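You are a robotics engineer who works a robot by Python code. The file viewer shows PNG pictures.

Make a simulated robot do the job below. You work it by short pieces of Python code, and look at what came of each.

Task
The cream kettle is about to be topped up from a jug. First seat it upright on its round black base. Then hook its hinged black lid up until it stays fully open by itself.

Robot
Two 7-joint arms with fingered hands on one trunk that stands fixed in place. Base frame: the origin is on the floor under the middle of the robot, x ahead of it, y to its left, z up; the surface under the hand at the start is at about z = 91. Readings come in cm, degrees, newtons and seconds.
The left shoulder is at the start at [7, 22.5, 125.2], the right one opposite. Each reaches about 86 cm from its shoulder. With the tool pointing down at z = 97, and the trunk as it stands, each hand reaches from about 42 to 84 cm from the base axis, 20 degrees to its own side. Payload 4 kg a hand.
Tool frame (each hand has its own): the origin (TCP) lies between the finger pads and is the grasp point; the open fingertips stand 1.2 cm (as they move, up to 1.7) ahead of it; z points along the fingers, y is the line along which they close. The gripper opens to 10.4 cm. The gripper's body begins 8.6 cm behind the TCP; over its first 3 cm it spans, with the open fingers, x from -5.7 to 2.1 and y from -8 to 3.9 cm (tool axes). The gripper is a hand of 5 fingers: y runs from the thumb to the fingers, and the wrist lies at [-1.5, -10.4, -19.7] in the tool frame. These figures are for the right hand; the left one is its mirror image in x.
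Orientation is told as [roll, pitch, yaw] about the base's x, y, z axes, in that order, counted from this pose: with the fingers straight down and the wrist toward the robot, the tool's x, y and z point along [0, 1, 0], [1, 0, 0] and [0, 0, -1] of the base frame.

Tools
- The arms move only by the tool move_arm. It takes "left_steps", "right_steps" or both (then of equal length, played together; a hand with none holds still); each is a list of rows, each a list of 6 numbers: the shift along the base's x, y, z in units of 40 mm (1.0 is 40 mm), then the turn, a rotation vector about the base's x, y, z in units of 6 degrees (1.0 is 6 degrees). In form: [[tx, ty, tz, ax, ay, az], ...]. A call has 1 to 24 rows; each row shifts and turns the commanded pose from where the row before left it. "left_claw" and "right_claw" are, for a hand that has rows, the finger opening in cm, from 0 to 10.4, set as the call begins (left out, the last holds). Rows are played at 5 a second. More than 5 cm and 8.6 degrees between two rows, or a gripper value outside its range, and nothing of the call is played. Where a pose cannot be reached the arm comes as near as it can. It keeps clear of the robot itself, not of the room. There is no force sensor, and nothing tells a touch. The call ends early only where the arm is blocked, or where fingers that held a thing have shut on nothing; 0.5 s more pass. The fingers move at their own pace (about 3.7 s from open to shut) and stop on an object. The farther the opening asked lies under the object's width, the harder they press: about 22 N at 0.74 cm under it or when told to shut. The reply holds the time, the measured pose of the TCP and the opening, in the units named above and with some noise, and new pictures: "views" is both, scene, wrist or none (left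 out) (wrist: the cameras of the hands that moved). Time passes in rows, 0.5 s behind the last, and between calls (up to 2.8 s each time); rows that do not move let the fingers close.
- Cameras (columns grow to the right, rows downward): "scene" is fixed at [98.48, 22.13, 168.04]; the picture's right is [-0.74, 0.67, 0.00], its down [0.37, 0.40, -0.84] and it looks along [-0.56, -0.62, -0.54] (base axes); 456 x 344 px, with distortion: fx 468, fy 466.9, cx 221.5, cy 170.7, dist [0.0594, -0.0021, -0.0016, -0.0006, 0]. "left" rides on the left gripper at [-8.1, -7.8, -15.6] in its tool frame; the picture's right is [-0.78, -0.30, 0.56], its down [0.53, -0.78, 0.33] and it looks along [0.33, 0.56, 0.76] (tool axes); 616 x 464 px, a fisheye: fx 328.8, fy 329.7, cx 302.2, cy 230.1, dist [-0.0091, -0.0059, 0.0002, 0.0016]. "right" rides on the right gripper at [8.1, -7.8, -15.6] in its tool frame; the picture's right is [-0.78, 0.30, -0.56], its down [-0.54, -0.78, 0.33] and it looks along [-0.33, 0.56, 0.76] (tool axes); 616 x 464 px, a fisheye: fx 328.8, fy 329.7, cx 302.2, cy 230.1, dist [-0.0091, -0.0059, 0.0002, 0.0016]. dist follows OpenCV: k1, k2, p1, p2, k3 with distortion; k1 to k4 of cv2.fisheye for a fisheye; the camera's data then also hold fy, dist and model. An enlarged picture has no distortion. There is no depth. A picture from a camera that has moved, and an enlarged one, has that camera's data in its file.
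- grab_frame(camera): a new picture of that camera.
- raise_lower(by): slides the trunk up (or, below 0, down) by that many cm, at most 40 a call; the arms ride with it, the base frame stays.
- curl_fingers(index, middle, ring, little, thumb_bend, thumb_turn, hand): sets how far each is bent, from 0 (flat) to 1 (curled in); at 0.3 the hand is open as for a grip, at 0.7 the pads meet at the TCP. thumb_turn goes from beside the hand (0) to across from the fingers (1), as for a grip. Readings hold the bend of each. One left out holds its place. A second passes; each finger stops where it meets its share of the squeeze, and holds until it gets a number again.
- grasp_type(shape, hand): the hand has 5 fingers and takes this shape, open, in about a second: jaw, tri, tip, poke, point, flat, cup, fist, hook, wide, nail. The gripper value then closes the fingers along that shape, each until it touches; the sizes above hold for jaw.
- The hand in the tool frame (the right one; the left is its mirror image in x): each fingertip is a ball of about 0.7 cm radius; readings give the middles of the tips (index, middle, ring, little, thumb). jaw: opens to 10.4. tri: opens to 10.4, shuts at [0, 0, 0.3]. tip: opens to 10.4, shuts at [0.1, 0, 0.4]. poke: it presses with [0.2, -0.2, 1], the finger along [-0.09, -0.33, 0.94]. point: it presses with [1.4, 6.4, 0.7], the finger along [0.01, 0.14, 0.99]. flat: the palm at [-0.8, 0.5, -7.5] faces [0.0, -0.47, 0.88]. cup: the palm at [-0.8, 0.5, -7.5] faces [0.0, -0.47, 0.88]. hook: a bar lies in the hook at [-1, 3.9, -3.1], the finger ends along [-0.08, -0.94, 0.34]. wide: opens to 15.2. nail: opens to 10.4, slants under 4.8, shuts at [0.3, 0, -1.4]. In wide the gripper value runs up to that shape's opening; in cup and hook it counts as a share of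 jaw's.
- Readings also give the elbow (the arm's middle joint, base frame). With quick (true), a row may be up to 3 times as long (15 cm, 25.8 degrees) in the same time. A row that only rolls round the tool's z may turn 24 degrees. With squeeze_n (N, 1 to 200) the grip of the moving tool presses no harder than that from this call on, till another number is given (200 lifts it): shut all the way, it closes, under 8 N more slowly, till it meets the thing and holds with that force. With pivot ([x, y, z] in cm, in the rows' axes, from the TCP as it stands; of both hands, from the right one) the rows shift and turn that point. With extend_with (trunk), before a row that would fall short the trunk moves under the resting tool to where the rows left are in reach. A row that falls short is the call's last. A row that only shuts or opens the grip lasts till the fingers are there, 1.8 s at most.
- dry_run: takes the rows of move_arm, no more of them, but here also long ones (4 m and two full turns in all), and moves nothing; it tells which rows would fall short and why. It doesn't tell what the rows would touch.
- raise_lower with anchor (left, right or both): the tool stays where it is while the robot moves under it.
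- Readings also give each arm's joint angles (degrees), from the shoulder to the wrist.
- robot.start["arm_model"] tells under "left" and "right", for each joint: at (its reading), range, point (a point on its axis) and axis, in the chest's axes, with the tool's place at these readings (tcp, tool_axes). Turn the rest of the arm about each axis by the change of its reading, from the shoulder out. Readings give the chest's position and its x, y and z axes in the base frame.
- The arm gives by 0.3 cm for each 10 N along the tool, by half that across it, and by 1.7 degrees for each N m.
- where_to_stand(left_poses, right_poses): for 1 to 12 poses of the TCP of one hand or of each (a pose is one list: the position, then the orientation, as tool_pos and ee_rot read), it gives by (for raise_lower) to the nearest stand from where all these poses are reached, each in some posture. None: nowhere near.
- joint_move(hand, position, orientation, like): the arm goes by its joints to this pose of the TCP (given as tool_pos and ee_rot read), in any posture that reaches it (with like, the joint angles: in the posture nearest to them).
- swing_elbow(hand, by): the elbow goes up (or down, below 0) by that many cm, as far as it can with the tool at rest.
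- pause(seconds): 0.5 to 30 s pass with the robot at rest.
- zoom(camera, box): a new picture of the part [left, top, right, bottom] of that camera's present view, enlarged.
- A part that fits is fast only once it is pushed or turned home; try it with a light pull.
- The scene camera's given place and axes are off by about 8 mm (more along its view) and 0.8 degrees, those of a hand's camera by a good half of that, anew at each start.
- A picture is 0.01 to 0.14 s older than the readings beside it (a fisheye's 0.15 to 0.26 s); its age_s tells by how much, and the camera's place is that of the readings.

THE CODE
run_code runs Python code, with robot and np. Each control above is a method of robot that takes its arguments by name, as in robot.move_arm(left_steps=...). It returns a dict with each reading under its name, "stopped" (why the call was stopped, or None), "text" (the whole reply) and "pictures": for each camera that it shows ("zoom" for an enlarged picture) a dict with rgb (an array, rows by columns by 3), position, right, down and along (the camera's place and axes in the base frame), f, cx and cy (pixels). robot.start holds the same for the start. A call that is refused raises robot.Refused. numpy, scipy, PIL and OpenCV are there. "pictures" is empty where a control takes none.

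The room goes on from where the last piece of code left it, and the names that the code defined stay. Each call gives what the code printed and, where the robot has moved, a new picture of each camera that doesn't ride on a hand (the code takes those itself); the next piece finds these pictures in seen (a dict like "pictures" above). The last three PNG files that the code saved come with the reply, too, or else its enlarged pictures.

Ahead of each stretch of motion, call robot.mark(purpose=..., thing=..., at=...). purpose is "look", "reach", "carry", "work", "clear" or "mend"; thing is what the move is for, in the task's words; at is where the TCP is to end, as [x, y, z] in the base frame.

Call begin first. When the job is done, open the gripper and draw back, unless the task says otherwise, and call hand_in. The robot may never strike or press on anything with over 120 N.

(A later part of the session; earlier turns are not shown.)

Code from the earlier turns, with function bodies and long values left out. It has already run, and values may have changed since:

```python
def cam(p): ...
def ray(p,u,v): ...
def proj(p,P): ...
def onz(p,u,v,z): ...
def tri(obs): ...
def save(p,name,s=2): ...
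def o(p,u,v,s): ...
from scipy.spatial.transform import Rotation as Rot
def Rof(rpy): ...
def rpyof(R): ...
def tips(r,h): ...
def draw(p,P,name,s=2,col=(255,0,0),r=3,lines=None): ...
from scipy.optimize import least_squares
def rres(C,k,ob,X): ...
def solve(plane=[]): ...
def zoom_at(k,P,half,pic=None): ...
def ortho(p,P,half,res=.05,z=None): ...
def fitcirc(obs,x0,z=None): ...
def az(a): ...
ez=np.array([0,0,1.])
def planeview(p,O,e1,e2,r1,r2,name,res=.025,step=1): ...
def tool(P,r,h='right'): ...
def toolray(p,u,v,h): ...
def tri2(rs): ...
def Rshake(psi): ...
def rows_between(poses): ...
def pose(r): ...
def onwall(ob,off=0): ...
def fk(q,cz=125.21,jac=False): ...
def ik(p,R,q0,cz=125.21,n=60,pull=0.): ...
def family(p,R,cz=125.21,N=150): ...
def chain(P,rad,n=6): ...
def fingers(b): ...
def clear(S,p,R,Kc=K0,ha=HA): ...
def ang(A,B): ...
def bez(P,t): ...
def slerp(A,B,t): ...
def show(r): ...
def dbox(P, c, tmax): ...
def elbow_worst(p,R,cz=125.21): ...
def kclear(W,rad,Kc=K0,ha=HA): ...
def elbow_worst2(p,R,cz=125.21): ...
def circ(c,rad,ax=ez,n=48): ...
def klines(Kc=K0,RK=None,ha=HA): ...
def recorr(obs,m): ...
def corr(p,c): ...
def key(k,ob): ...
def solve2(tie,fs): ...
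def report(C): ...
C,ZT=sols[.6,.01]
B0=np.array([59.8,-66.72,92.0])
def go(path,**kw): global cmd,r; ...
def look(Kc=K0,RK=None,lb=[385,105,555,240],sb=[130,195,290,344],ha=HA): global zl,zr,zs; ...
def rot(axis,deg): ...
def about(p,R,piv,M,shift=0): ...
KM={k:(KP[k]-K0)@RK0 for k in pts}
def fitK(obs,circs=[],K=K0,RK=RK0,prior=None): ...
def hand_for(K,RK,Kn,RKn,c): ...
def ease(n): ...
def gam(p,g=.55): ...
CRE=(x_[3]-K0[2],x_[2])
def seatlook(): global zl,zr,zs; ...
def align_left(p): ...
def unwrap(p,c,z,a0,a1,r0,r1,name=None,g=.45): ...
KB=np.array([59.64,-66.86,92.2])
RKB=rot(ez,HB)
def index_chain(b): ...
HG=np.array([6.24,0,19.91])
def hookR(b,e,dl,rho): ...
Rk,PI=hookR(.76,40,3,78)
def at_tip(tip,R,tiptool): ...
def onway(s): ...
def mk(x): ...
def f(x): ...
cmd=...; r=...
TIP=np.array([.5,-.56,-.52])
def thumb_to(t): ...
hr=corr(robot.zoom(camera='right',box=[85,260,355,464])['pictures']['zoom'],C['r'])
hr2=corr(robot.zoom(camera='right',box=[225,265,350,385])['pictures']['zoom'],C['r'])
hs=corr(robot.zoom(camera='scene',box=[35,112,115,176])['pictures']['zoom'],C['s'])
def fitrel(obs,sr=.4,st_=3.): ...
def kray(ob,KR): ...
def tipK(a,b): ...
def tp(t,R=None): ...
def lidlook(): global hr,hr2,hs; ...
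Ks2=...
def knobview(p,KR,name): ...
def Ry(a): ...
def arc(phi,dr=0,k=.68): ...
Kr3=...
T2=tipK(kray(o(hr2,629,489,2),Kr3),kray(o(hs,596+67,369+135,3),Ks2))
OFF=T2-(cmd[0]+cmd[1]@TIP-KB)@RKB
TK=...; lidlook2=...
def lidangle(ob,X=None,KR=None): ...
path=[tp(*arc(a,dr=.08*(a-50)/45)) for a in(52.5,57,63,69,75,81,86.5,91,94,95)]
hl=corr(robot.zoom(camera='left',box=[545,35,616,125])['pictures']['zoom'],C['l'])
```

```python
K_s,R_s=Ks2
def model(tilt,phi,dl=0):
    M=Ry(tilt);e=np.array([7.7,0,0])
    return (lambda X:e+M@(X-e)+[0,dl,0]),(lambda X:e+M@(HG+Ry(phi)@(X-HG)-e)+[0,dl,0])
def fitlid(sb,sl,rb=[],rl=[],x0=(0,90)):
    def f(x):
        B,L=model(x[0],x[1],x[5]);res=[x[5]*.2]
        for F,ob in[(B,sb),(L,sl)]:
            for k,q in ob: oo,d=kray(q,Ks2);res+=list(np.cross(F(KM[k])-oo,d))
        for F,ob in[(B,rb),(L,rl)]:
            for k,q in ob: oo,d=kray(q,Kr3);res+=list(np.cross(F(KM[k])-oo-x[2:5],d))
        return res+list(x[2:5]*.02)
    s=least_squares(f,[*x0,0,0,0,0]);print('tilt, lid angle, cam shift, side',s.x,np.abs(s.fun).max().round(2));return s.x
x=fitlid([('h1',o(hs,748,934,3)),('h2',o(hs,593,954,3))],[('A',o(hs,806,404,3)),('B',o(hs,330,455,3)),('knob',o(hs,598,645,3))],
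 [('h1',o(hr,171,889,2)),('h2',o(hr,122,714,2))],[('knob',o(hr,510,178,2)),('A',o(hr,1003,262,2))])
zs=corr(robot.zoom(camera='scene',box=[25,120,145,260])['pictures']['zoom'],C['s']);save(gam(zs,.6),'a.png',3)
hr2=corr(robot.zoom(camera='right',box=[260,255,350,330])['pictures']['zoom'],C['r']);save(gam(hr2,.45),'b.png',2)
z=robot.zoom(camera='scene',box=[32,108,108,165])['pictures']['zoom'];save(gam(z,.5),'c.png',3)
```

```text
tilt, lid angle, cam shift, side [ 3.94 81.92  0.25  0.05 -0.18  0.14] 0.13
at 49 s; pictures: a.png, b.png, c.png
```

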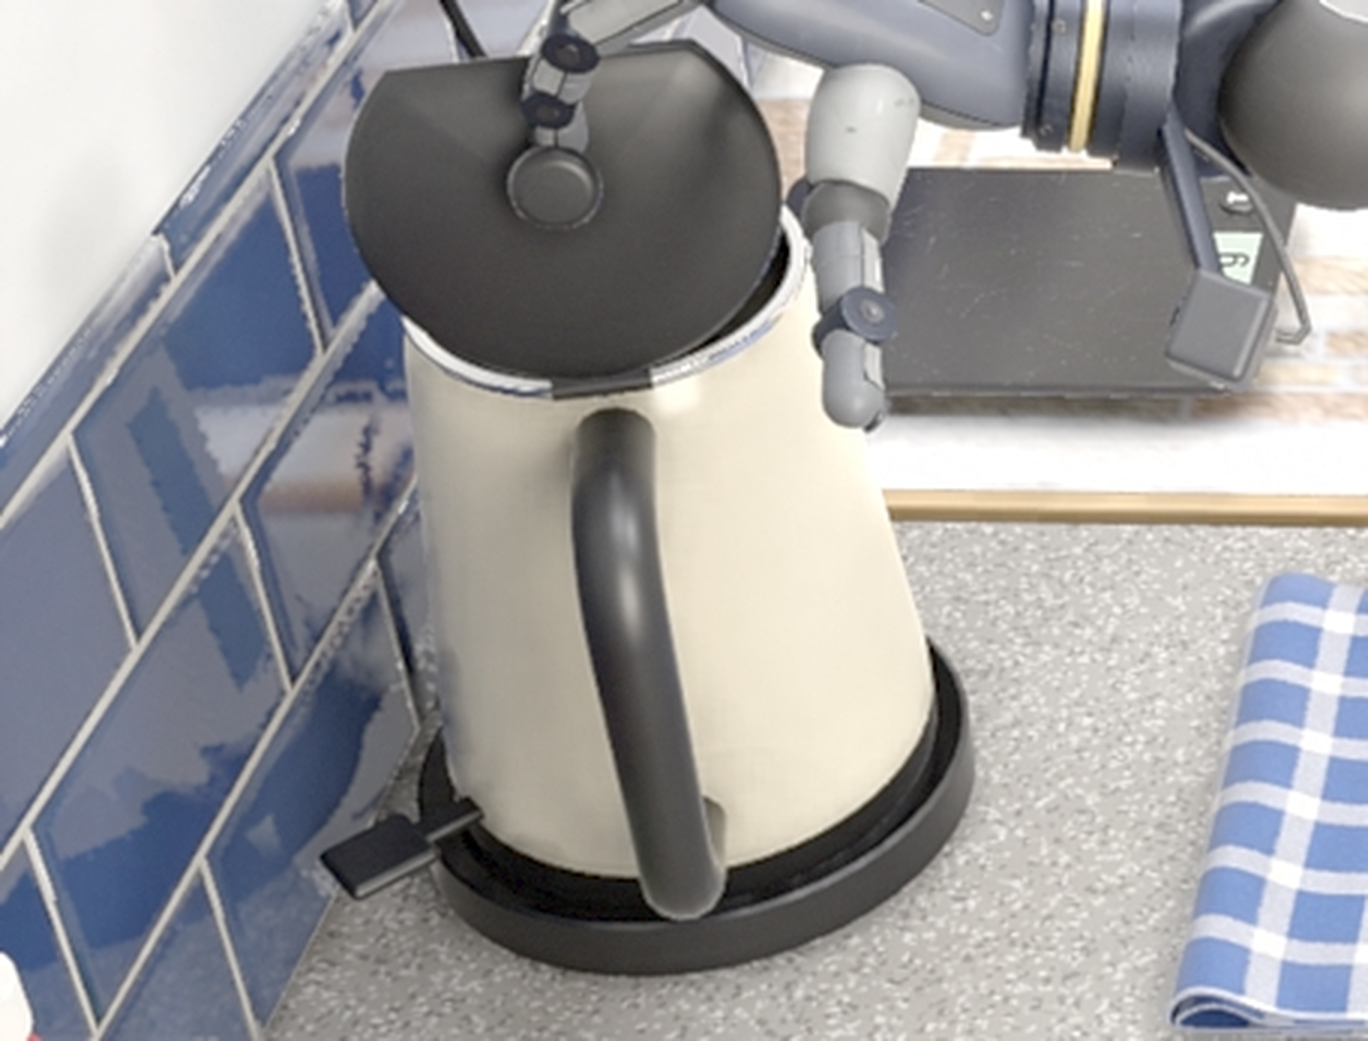

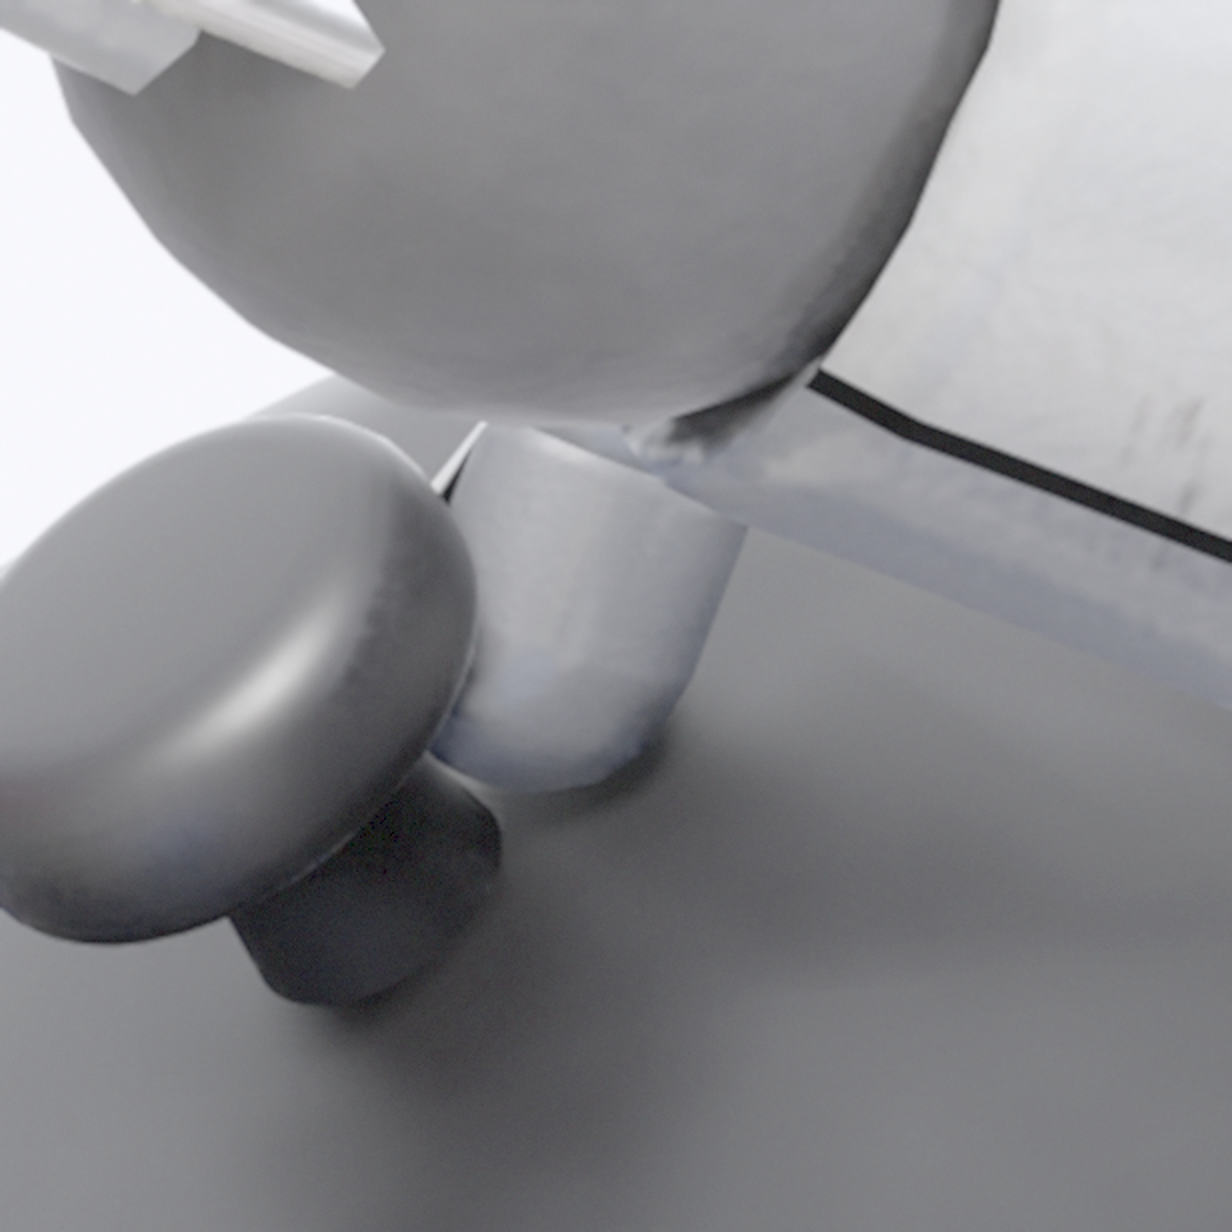

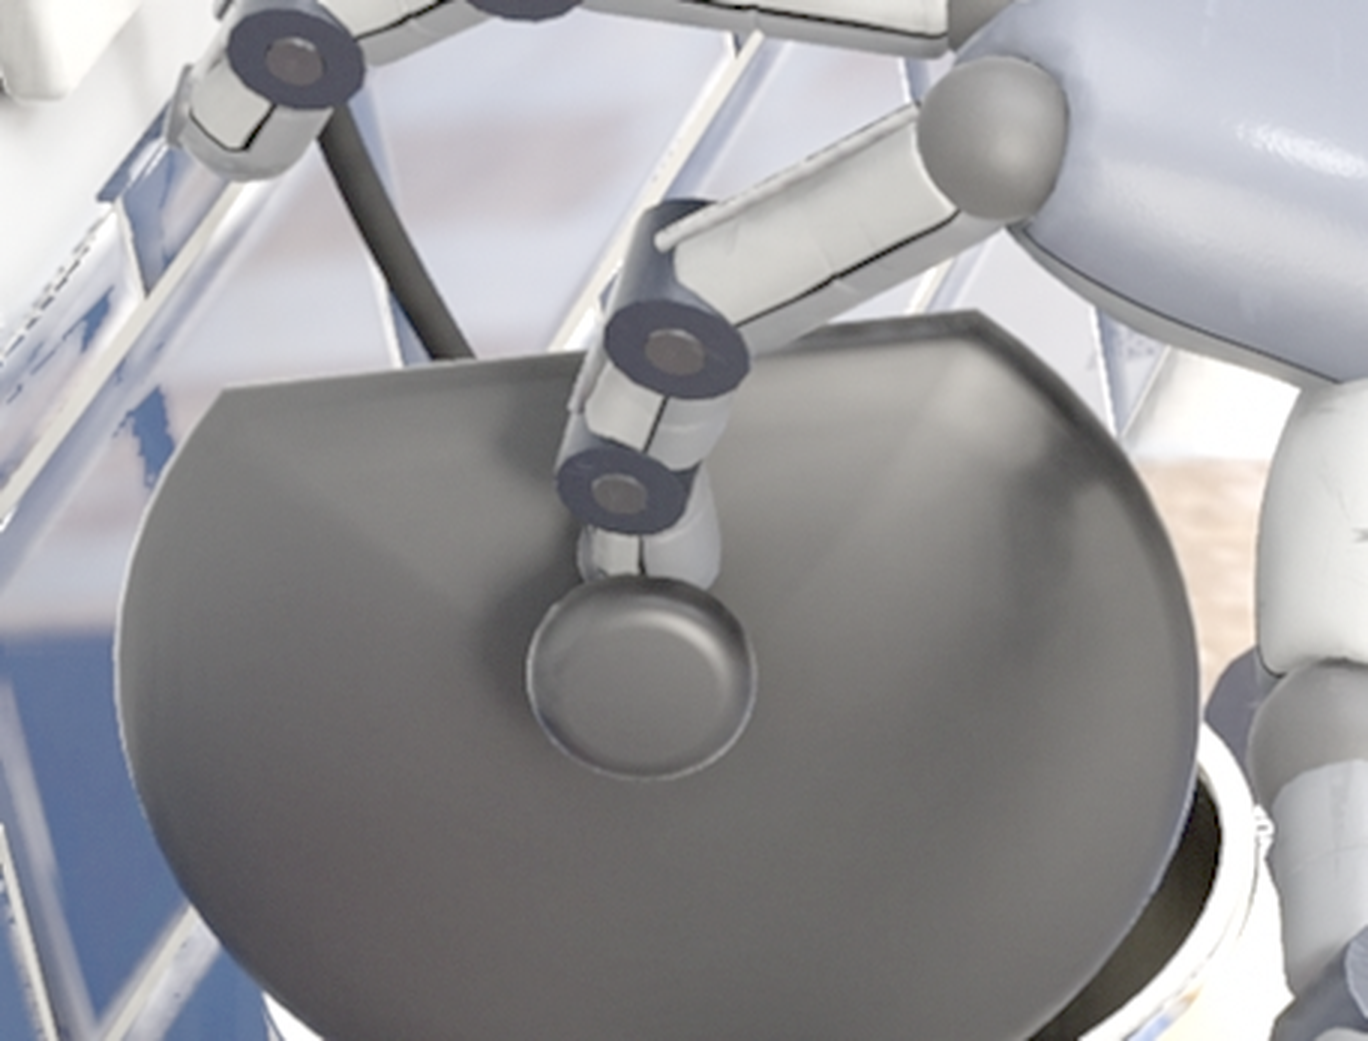

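```python
def arc2(phi,beta,dr=0):
    return arc(phi,dr)[0],RKB@Ry(beta)@Rk
path=[tp(*arc2(95-7*t,64.6+9*t,.08+.04*t)) for t in(.15,.4,.65,.88,1)]
robot.mark(purpose='mend',thing="the kettle's hinged black lid",at=[float(v) for v in path[-1][0]])
go(path);lidlook2()
```

```text
t 50.1 stopped None
  tool_pos [63.07, -60.71, 121.86]
  ee_rot [-49.1, -57.8, 4.3]
  gripper_width 12.24
  shape fingers
  bend [0.75, 0.35, 0.35, 0.35, 0.02, 0.06]
  fingertips [[0.51, -0.17, -0.43], [-1.13, 5.15, 0.37], [-2.7, 5.3, 0.0], [-4.41, 5.07, -1.54], [10.69, -4.31, -8.81]]
  joint angles [21.5, 65.8, -26.0, 91.0, -42.6, -47.4, 81.0]
  elbow [13.97, -52.34, 122.27]
  chest [-0.0, -0.24, 135.03] left [36.73, -6.55, 150.78]
  err [ 0.05 -0.09 -0.11] 0.24
at 50 s; pictures: scene, a.png, b.png, c.png
```

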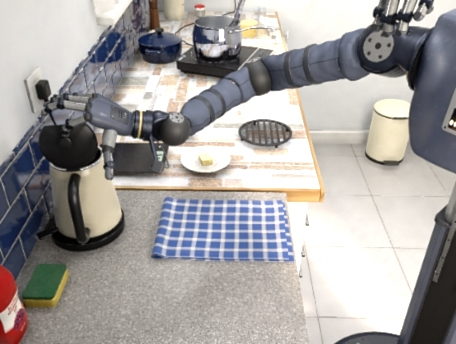

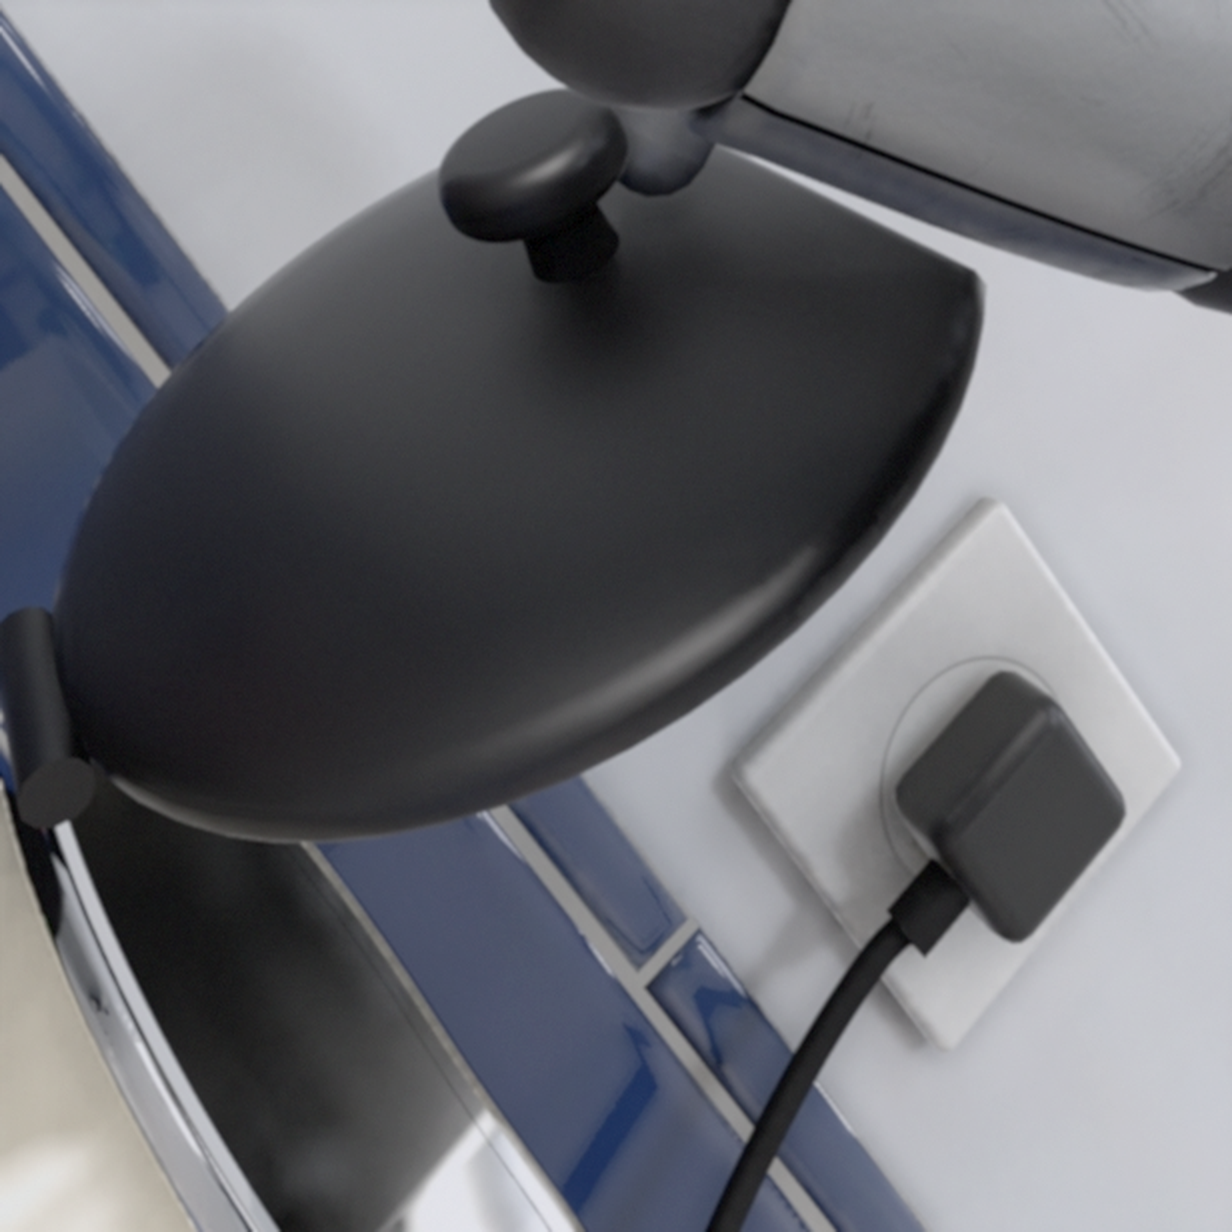

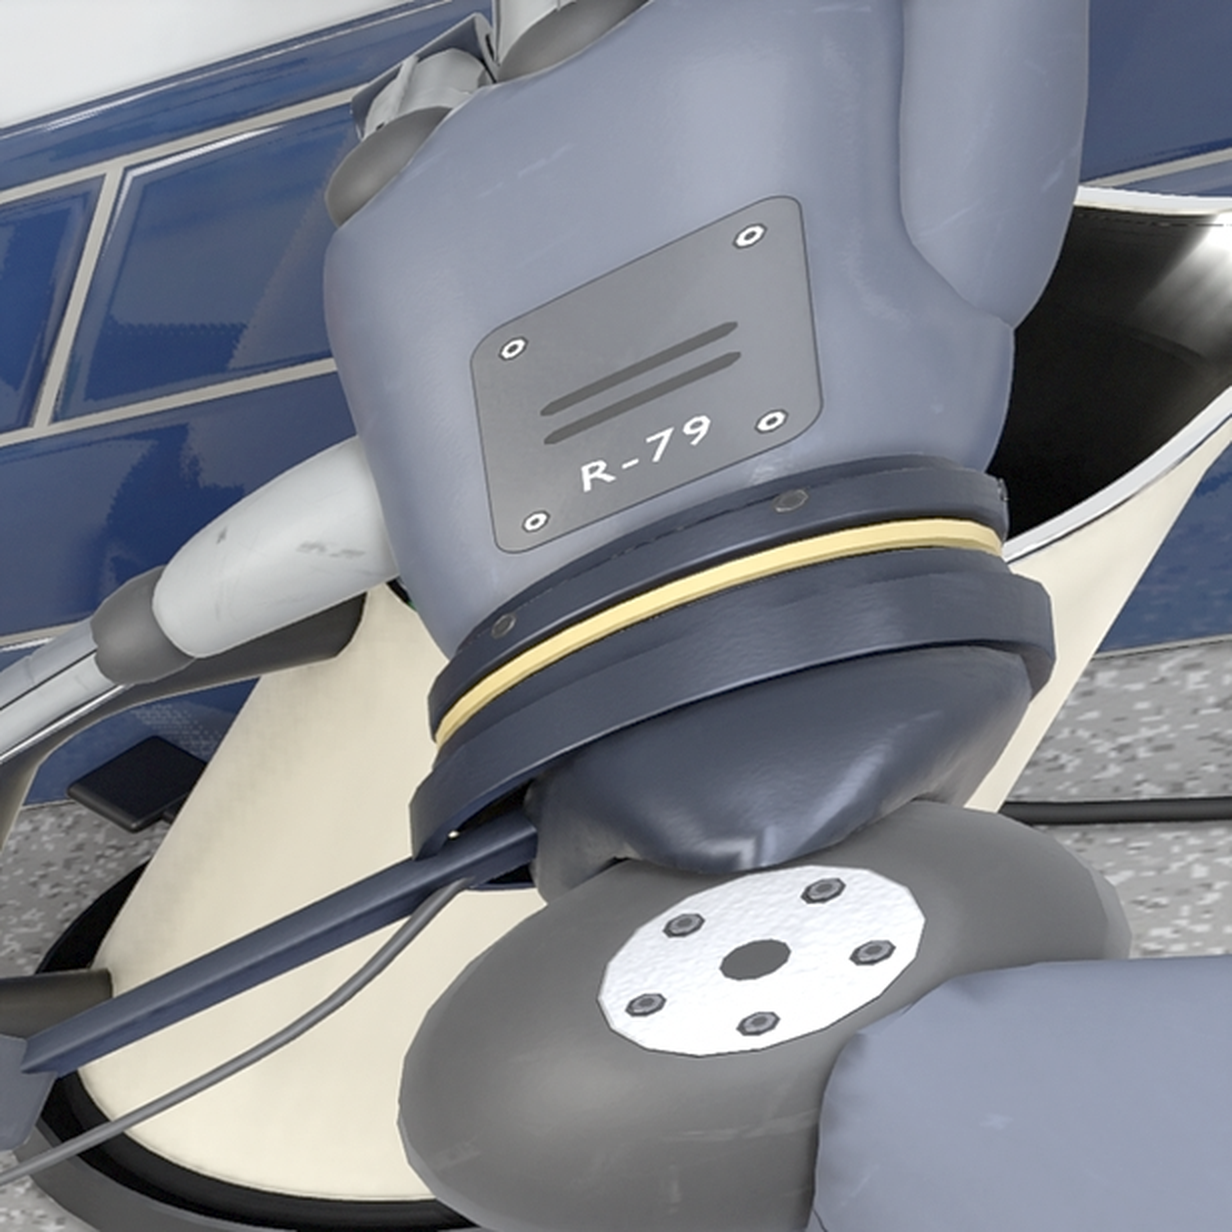

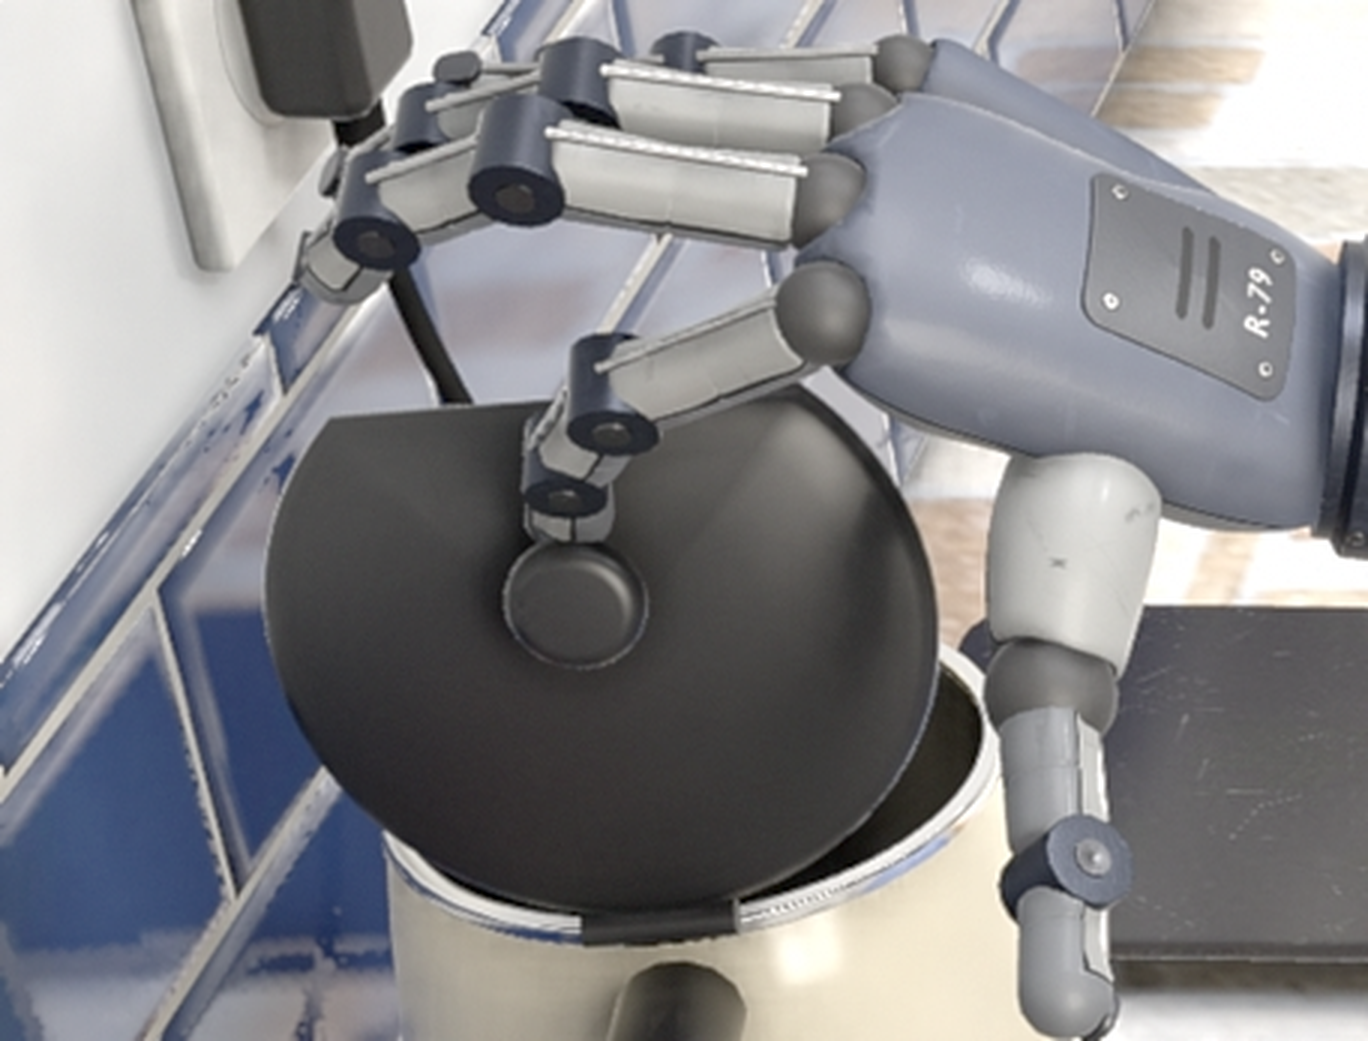

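```python
zs=corr(robot.zoom(camera='scene',box=[25,120,145,260])['pictures']['zoom'],C['s']);save(gam(zs,.6),'a.png',3)
hr3=corr(robot.zoom(camera='right',box=[100,300,380,464])['pictures']['zoom'],C['r']);save(gam(hr3,.7),'b.png',2)
z2=corr(robot.zoom(camera='scene',box=[28,190,130,256])['pictures']['zoom'],C['s']);save(gam(z2,.45),'c.png',3)
```

```text
at 50 s; pictures: a.png, b.png, c.png
```

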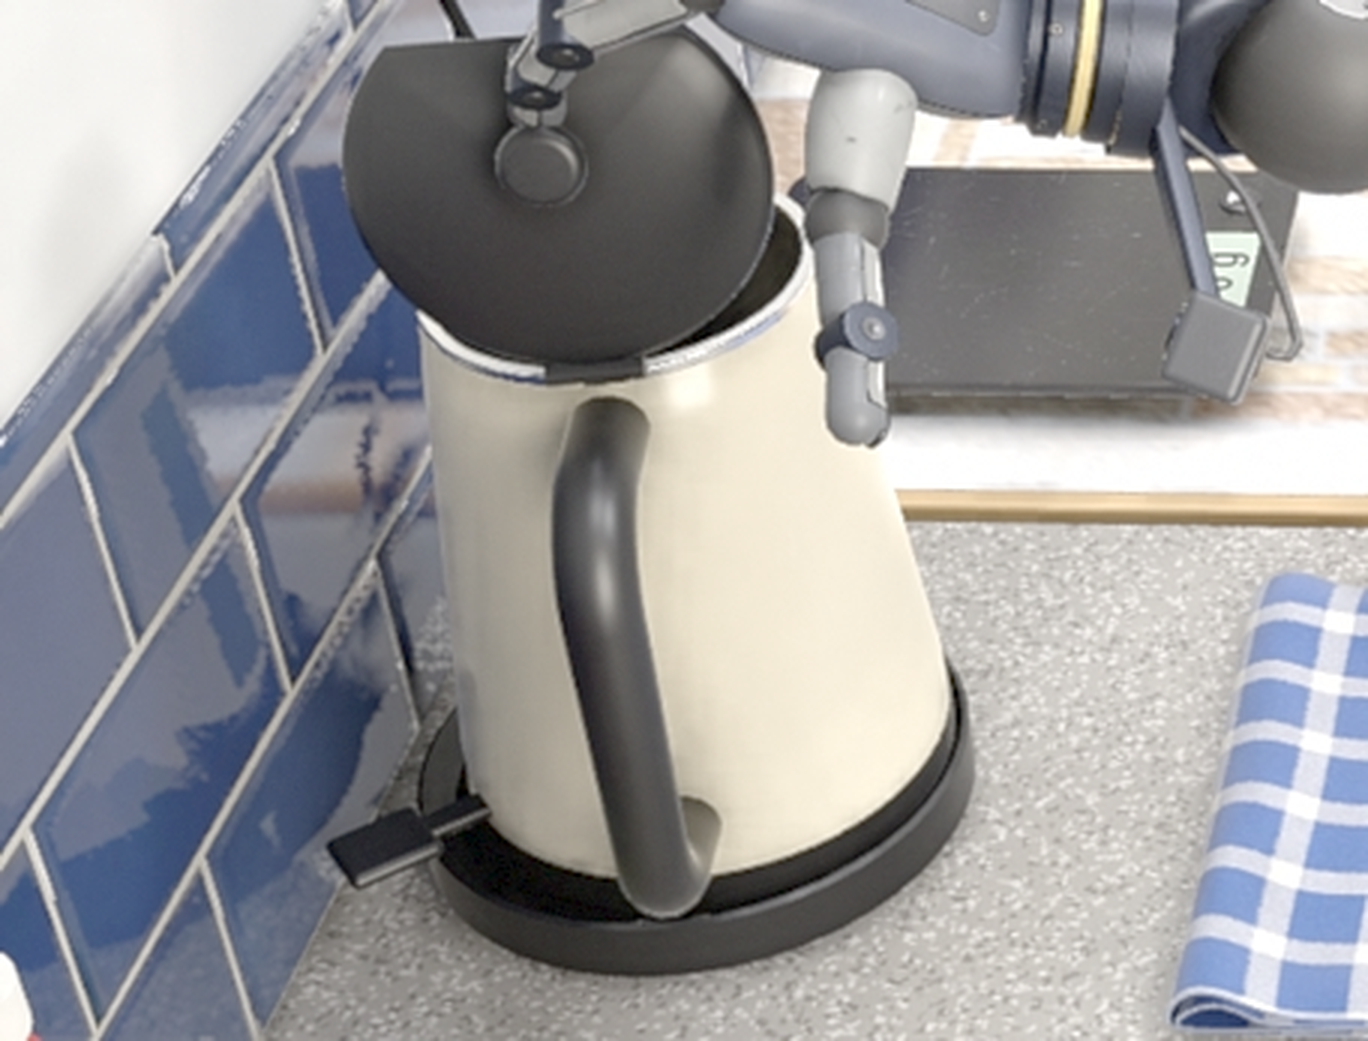

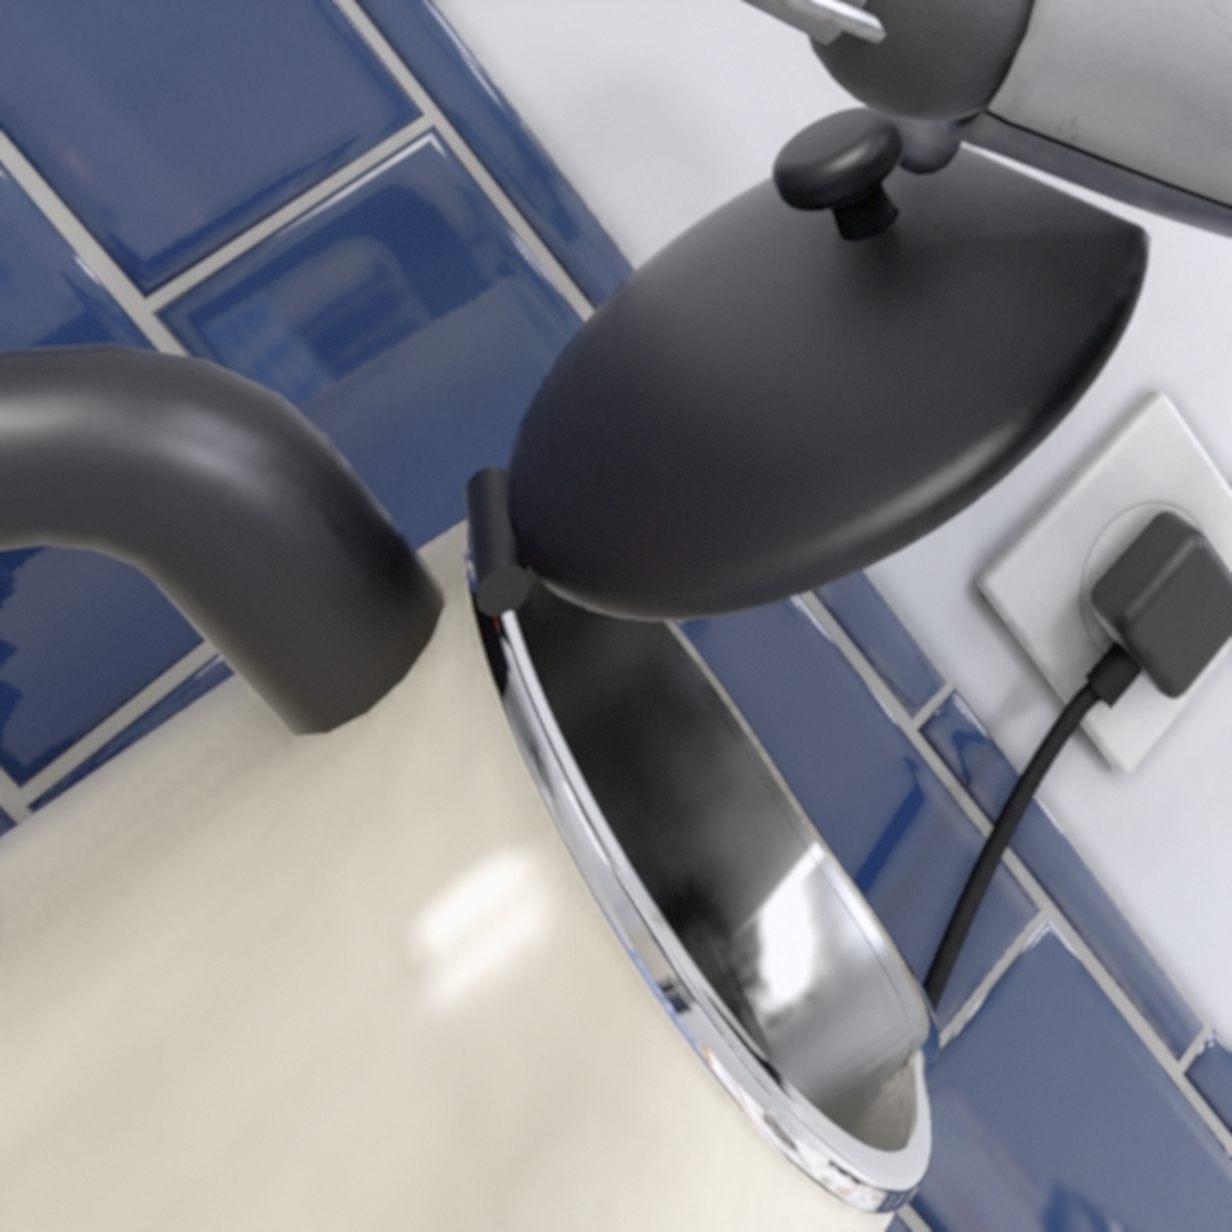

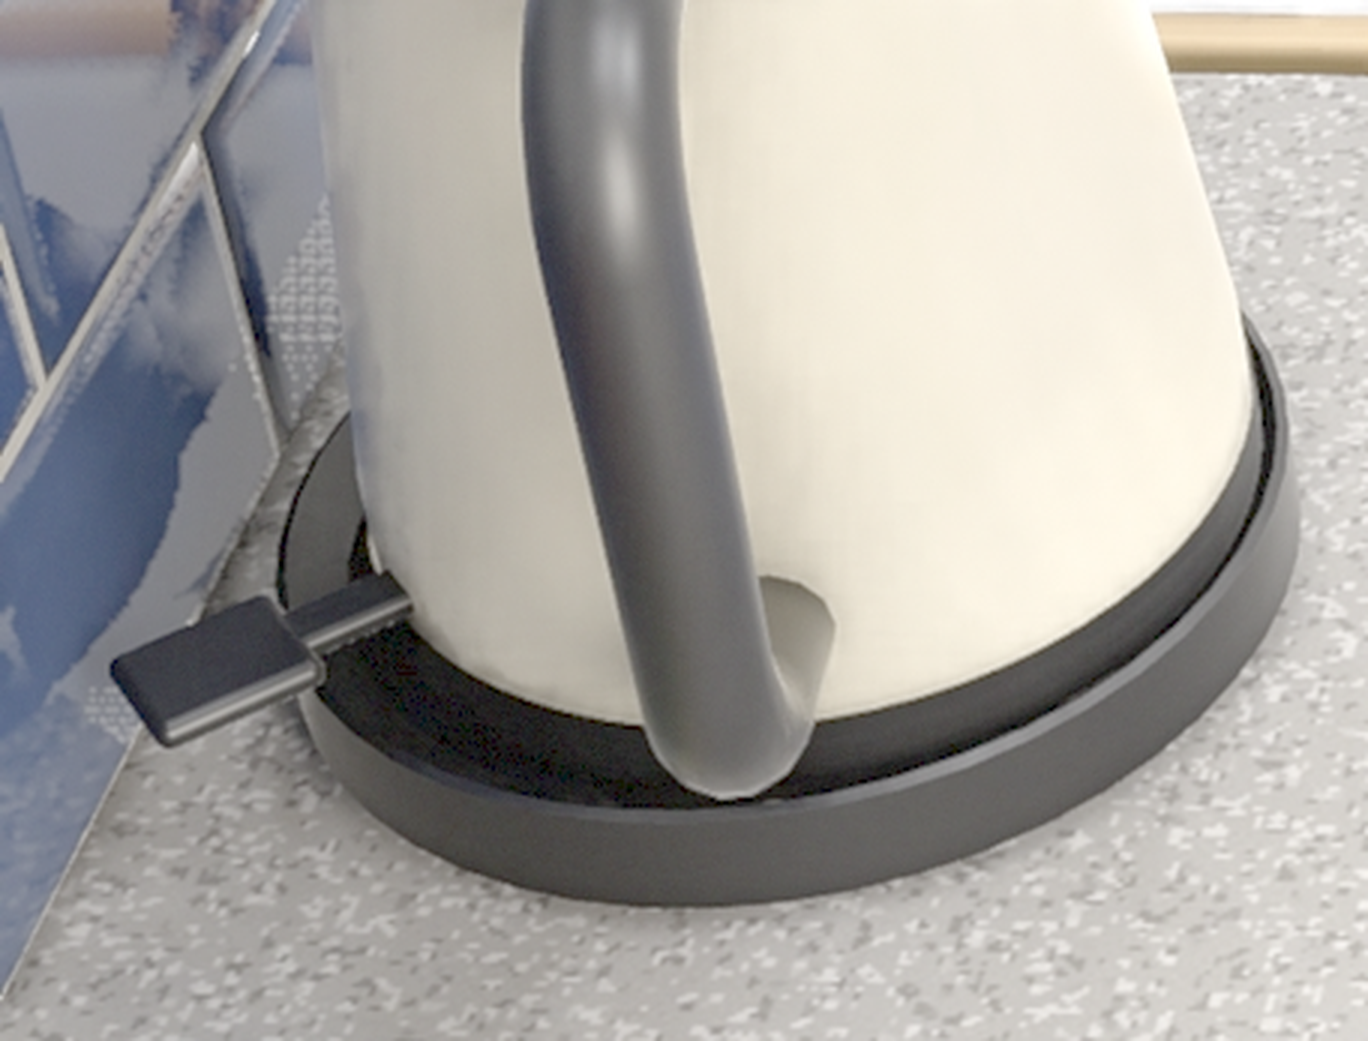

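```python
def fitfull(sb,sl,sc,rb=[],rl=[],rc=[],phi0=82):
    def un(x):
        M=Rot.from_rotvec(x[3:6],degrees=True).as_matrix();return M,x[:3]
    def f(x):
        M,t=un(x);res=[];Mc=Rot.from_rotvec(x[10:13],degrees=True).as_matrix()
        def rr(q):
            oo,d=kray(q,Kr3);return oo+x[7:10],Mc@d
        for rayf,ob_b,ob_l,ob_c in[(lambda q:kray(q,Ks2),sb,sl,sc),(rr,rb,rl,rc)]:
            for k,q in ob_b: oo,d=rayf(q);res+=list(np.cross(t+M@KM[k]-oo,d))
            for k,q in ob_l: oo,d=rayf(q);res+=list(np.cross(t+M@(HG+Ry(x[6])@(KM[k]-HG))-oo,d))
            for (h,rad),q in ob_c:
                oo,d=rayf(q);oo=(oo-t)@M;d=d@M;P=oo+d*(h-oo[2])/d[2];res.append((np.hypot(*P[:2])-rad)*abs(d[2]))
        return res+list(x[7:10]*.1)+list(x[10:13]*.15)
    x0=np.zeros(13);x0[6]=phi0;s=least_squares(f,x0);x=s.x;print('shift',x[:3],'rot(r,s,h)',x[3:6],'lid',x[6].round(1),'cam',x[7:],'res',np.abs(s.fun).max().round(2));return x
x=fitfull([('h1',o(hs,736,915,3)),('h2',o(hs,582,930,3))],[('B',o(hs,327,417,3)),('knob',o(hs,573,609,3))],
 [(CRE,o(z2,*q,3)) for q in[(420,640),(500,692),(600,720),(850,716),(980,680),(1100,615),(1200,520),(1248,415)]],
 [('h1',o(hr3,502,590,2)),('h2',o(hr3,489,485,2))],[('knob',o(hr3,826,143,2)),('A',o(hr3,1149,238,2))],
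 [((19.58,5.6),o(hr3,*q,2)) for q in[(560,740),(620,860),(680,958)]]+[((19.58,8.0),o(hr3,900,1192,2))])
print('base centre in this frame',(np.r_[B0[:2],92.3]-Ks2[0])@Ks2[1])
M=Rot.from_rotvec(x[3:6],degrees=True).as_matrix();print('groove',x[:3]+M@(HG+Ry(x[6])@(TK-HG)),'cmd tip',(cmd[0]+cmd[1]@TIP-KB)@RKB+OFF,'flat groove',arc(x[6])[0])
print('finger deflection',(np.array(r['right_fingertips'][0])-TIP)@cmd[1].T@RKB)
```

```text
shift [0.52 0.5  0.34] rot(r,s,h) [ 0.29  1.01 -4.02] lid 81.7 cam [ 0.51  0.21 -0.52 -0.05  0.07 -0.35] res 0.43
base centre in this frame [ 0.27 -0.15 -0.  ]
groove [ 7.34 -0.08 29.06] cmd tip [ 7.32  0.03 28.89] flat groove [ 6.33  0.03 28.83]
finger deflection [ 0.09 -0.25  0.29]
at 50 s; pictures: none, as the robot has not moved
```

```python
t0_=(cmd[0]+cmd[1]@TIP-KB)@RKB+OFF;Rc=cmd[1];t1_=np.array([6.55,-.3,28.98])
path=[tp(t0_+(t1_-t0_)*t,Rc) for t in(.2,.45,.7,.9,1)]
robot.mark(purpose='mend',thing='the cream kettle on its base',at=[float(v) for v in path[-1][0]])
go(path)
def look3():
    global hs,hr3,z2
    hs=corr(robot.zoom(camera='scene',box=[20,90,130,180])['pictures']['zoom'],C['s']);save(gam(hs,.7),'a.png',3)
    hr3=corr(robot.zoom(camera='right',box=[100,300,380,464])['pictures']['zoom'],C['r']);save(gam(hr3,.7),'b.png',2)
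    z2=corr(robot.zoom(camera='scene',box=[28,190,130,256])['pictures']['zoom'],C['s']);save(gam(z2,.45),'c.png',3)
look3()
```

```text
t 51.6 stopped None
  tool_pos [62.96, -61.35, 122.0]
  ee_rot [-48.9, -57.7, 4.4]
  gripper_width 12.23
  shape fingers
  bend [0.76, 0.35, 0.35, 0.35, 0.02, 0.06]
  fingertips [[0.52, -0.59, -0.47], [-1.13, 5.15, 0.37], [-2.7, 5.3, 0.0], [-4.41, 5.07, -1.54], [10.69, -4.31, -8.81]]
  joint angles [21.2, 66.5, -25.5, 90.1, -42.7, -46.3, 82.0]
  elbow [13.94, -52.25, 122.49]
  chest [0.04, -0.22, 135.03] left [36.77, -6.53, 150.77]
  err [ 0.02  0.1  -0.06] 0.14
at 52 s; pictures: scene, a.png, b.png, c.png
```

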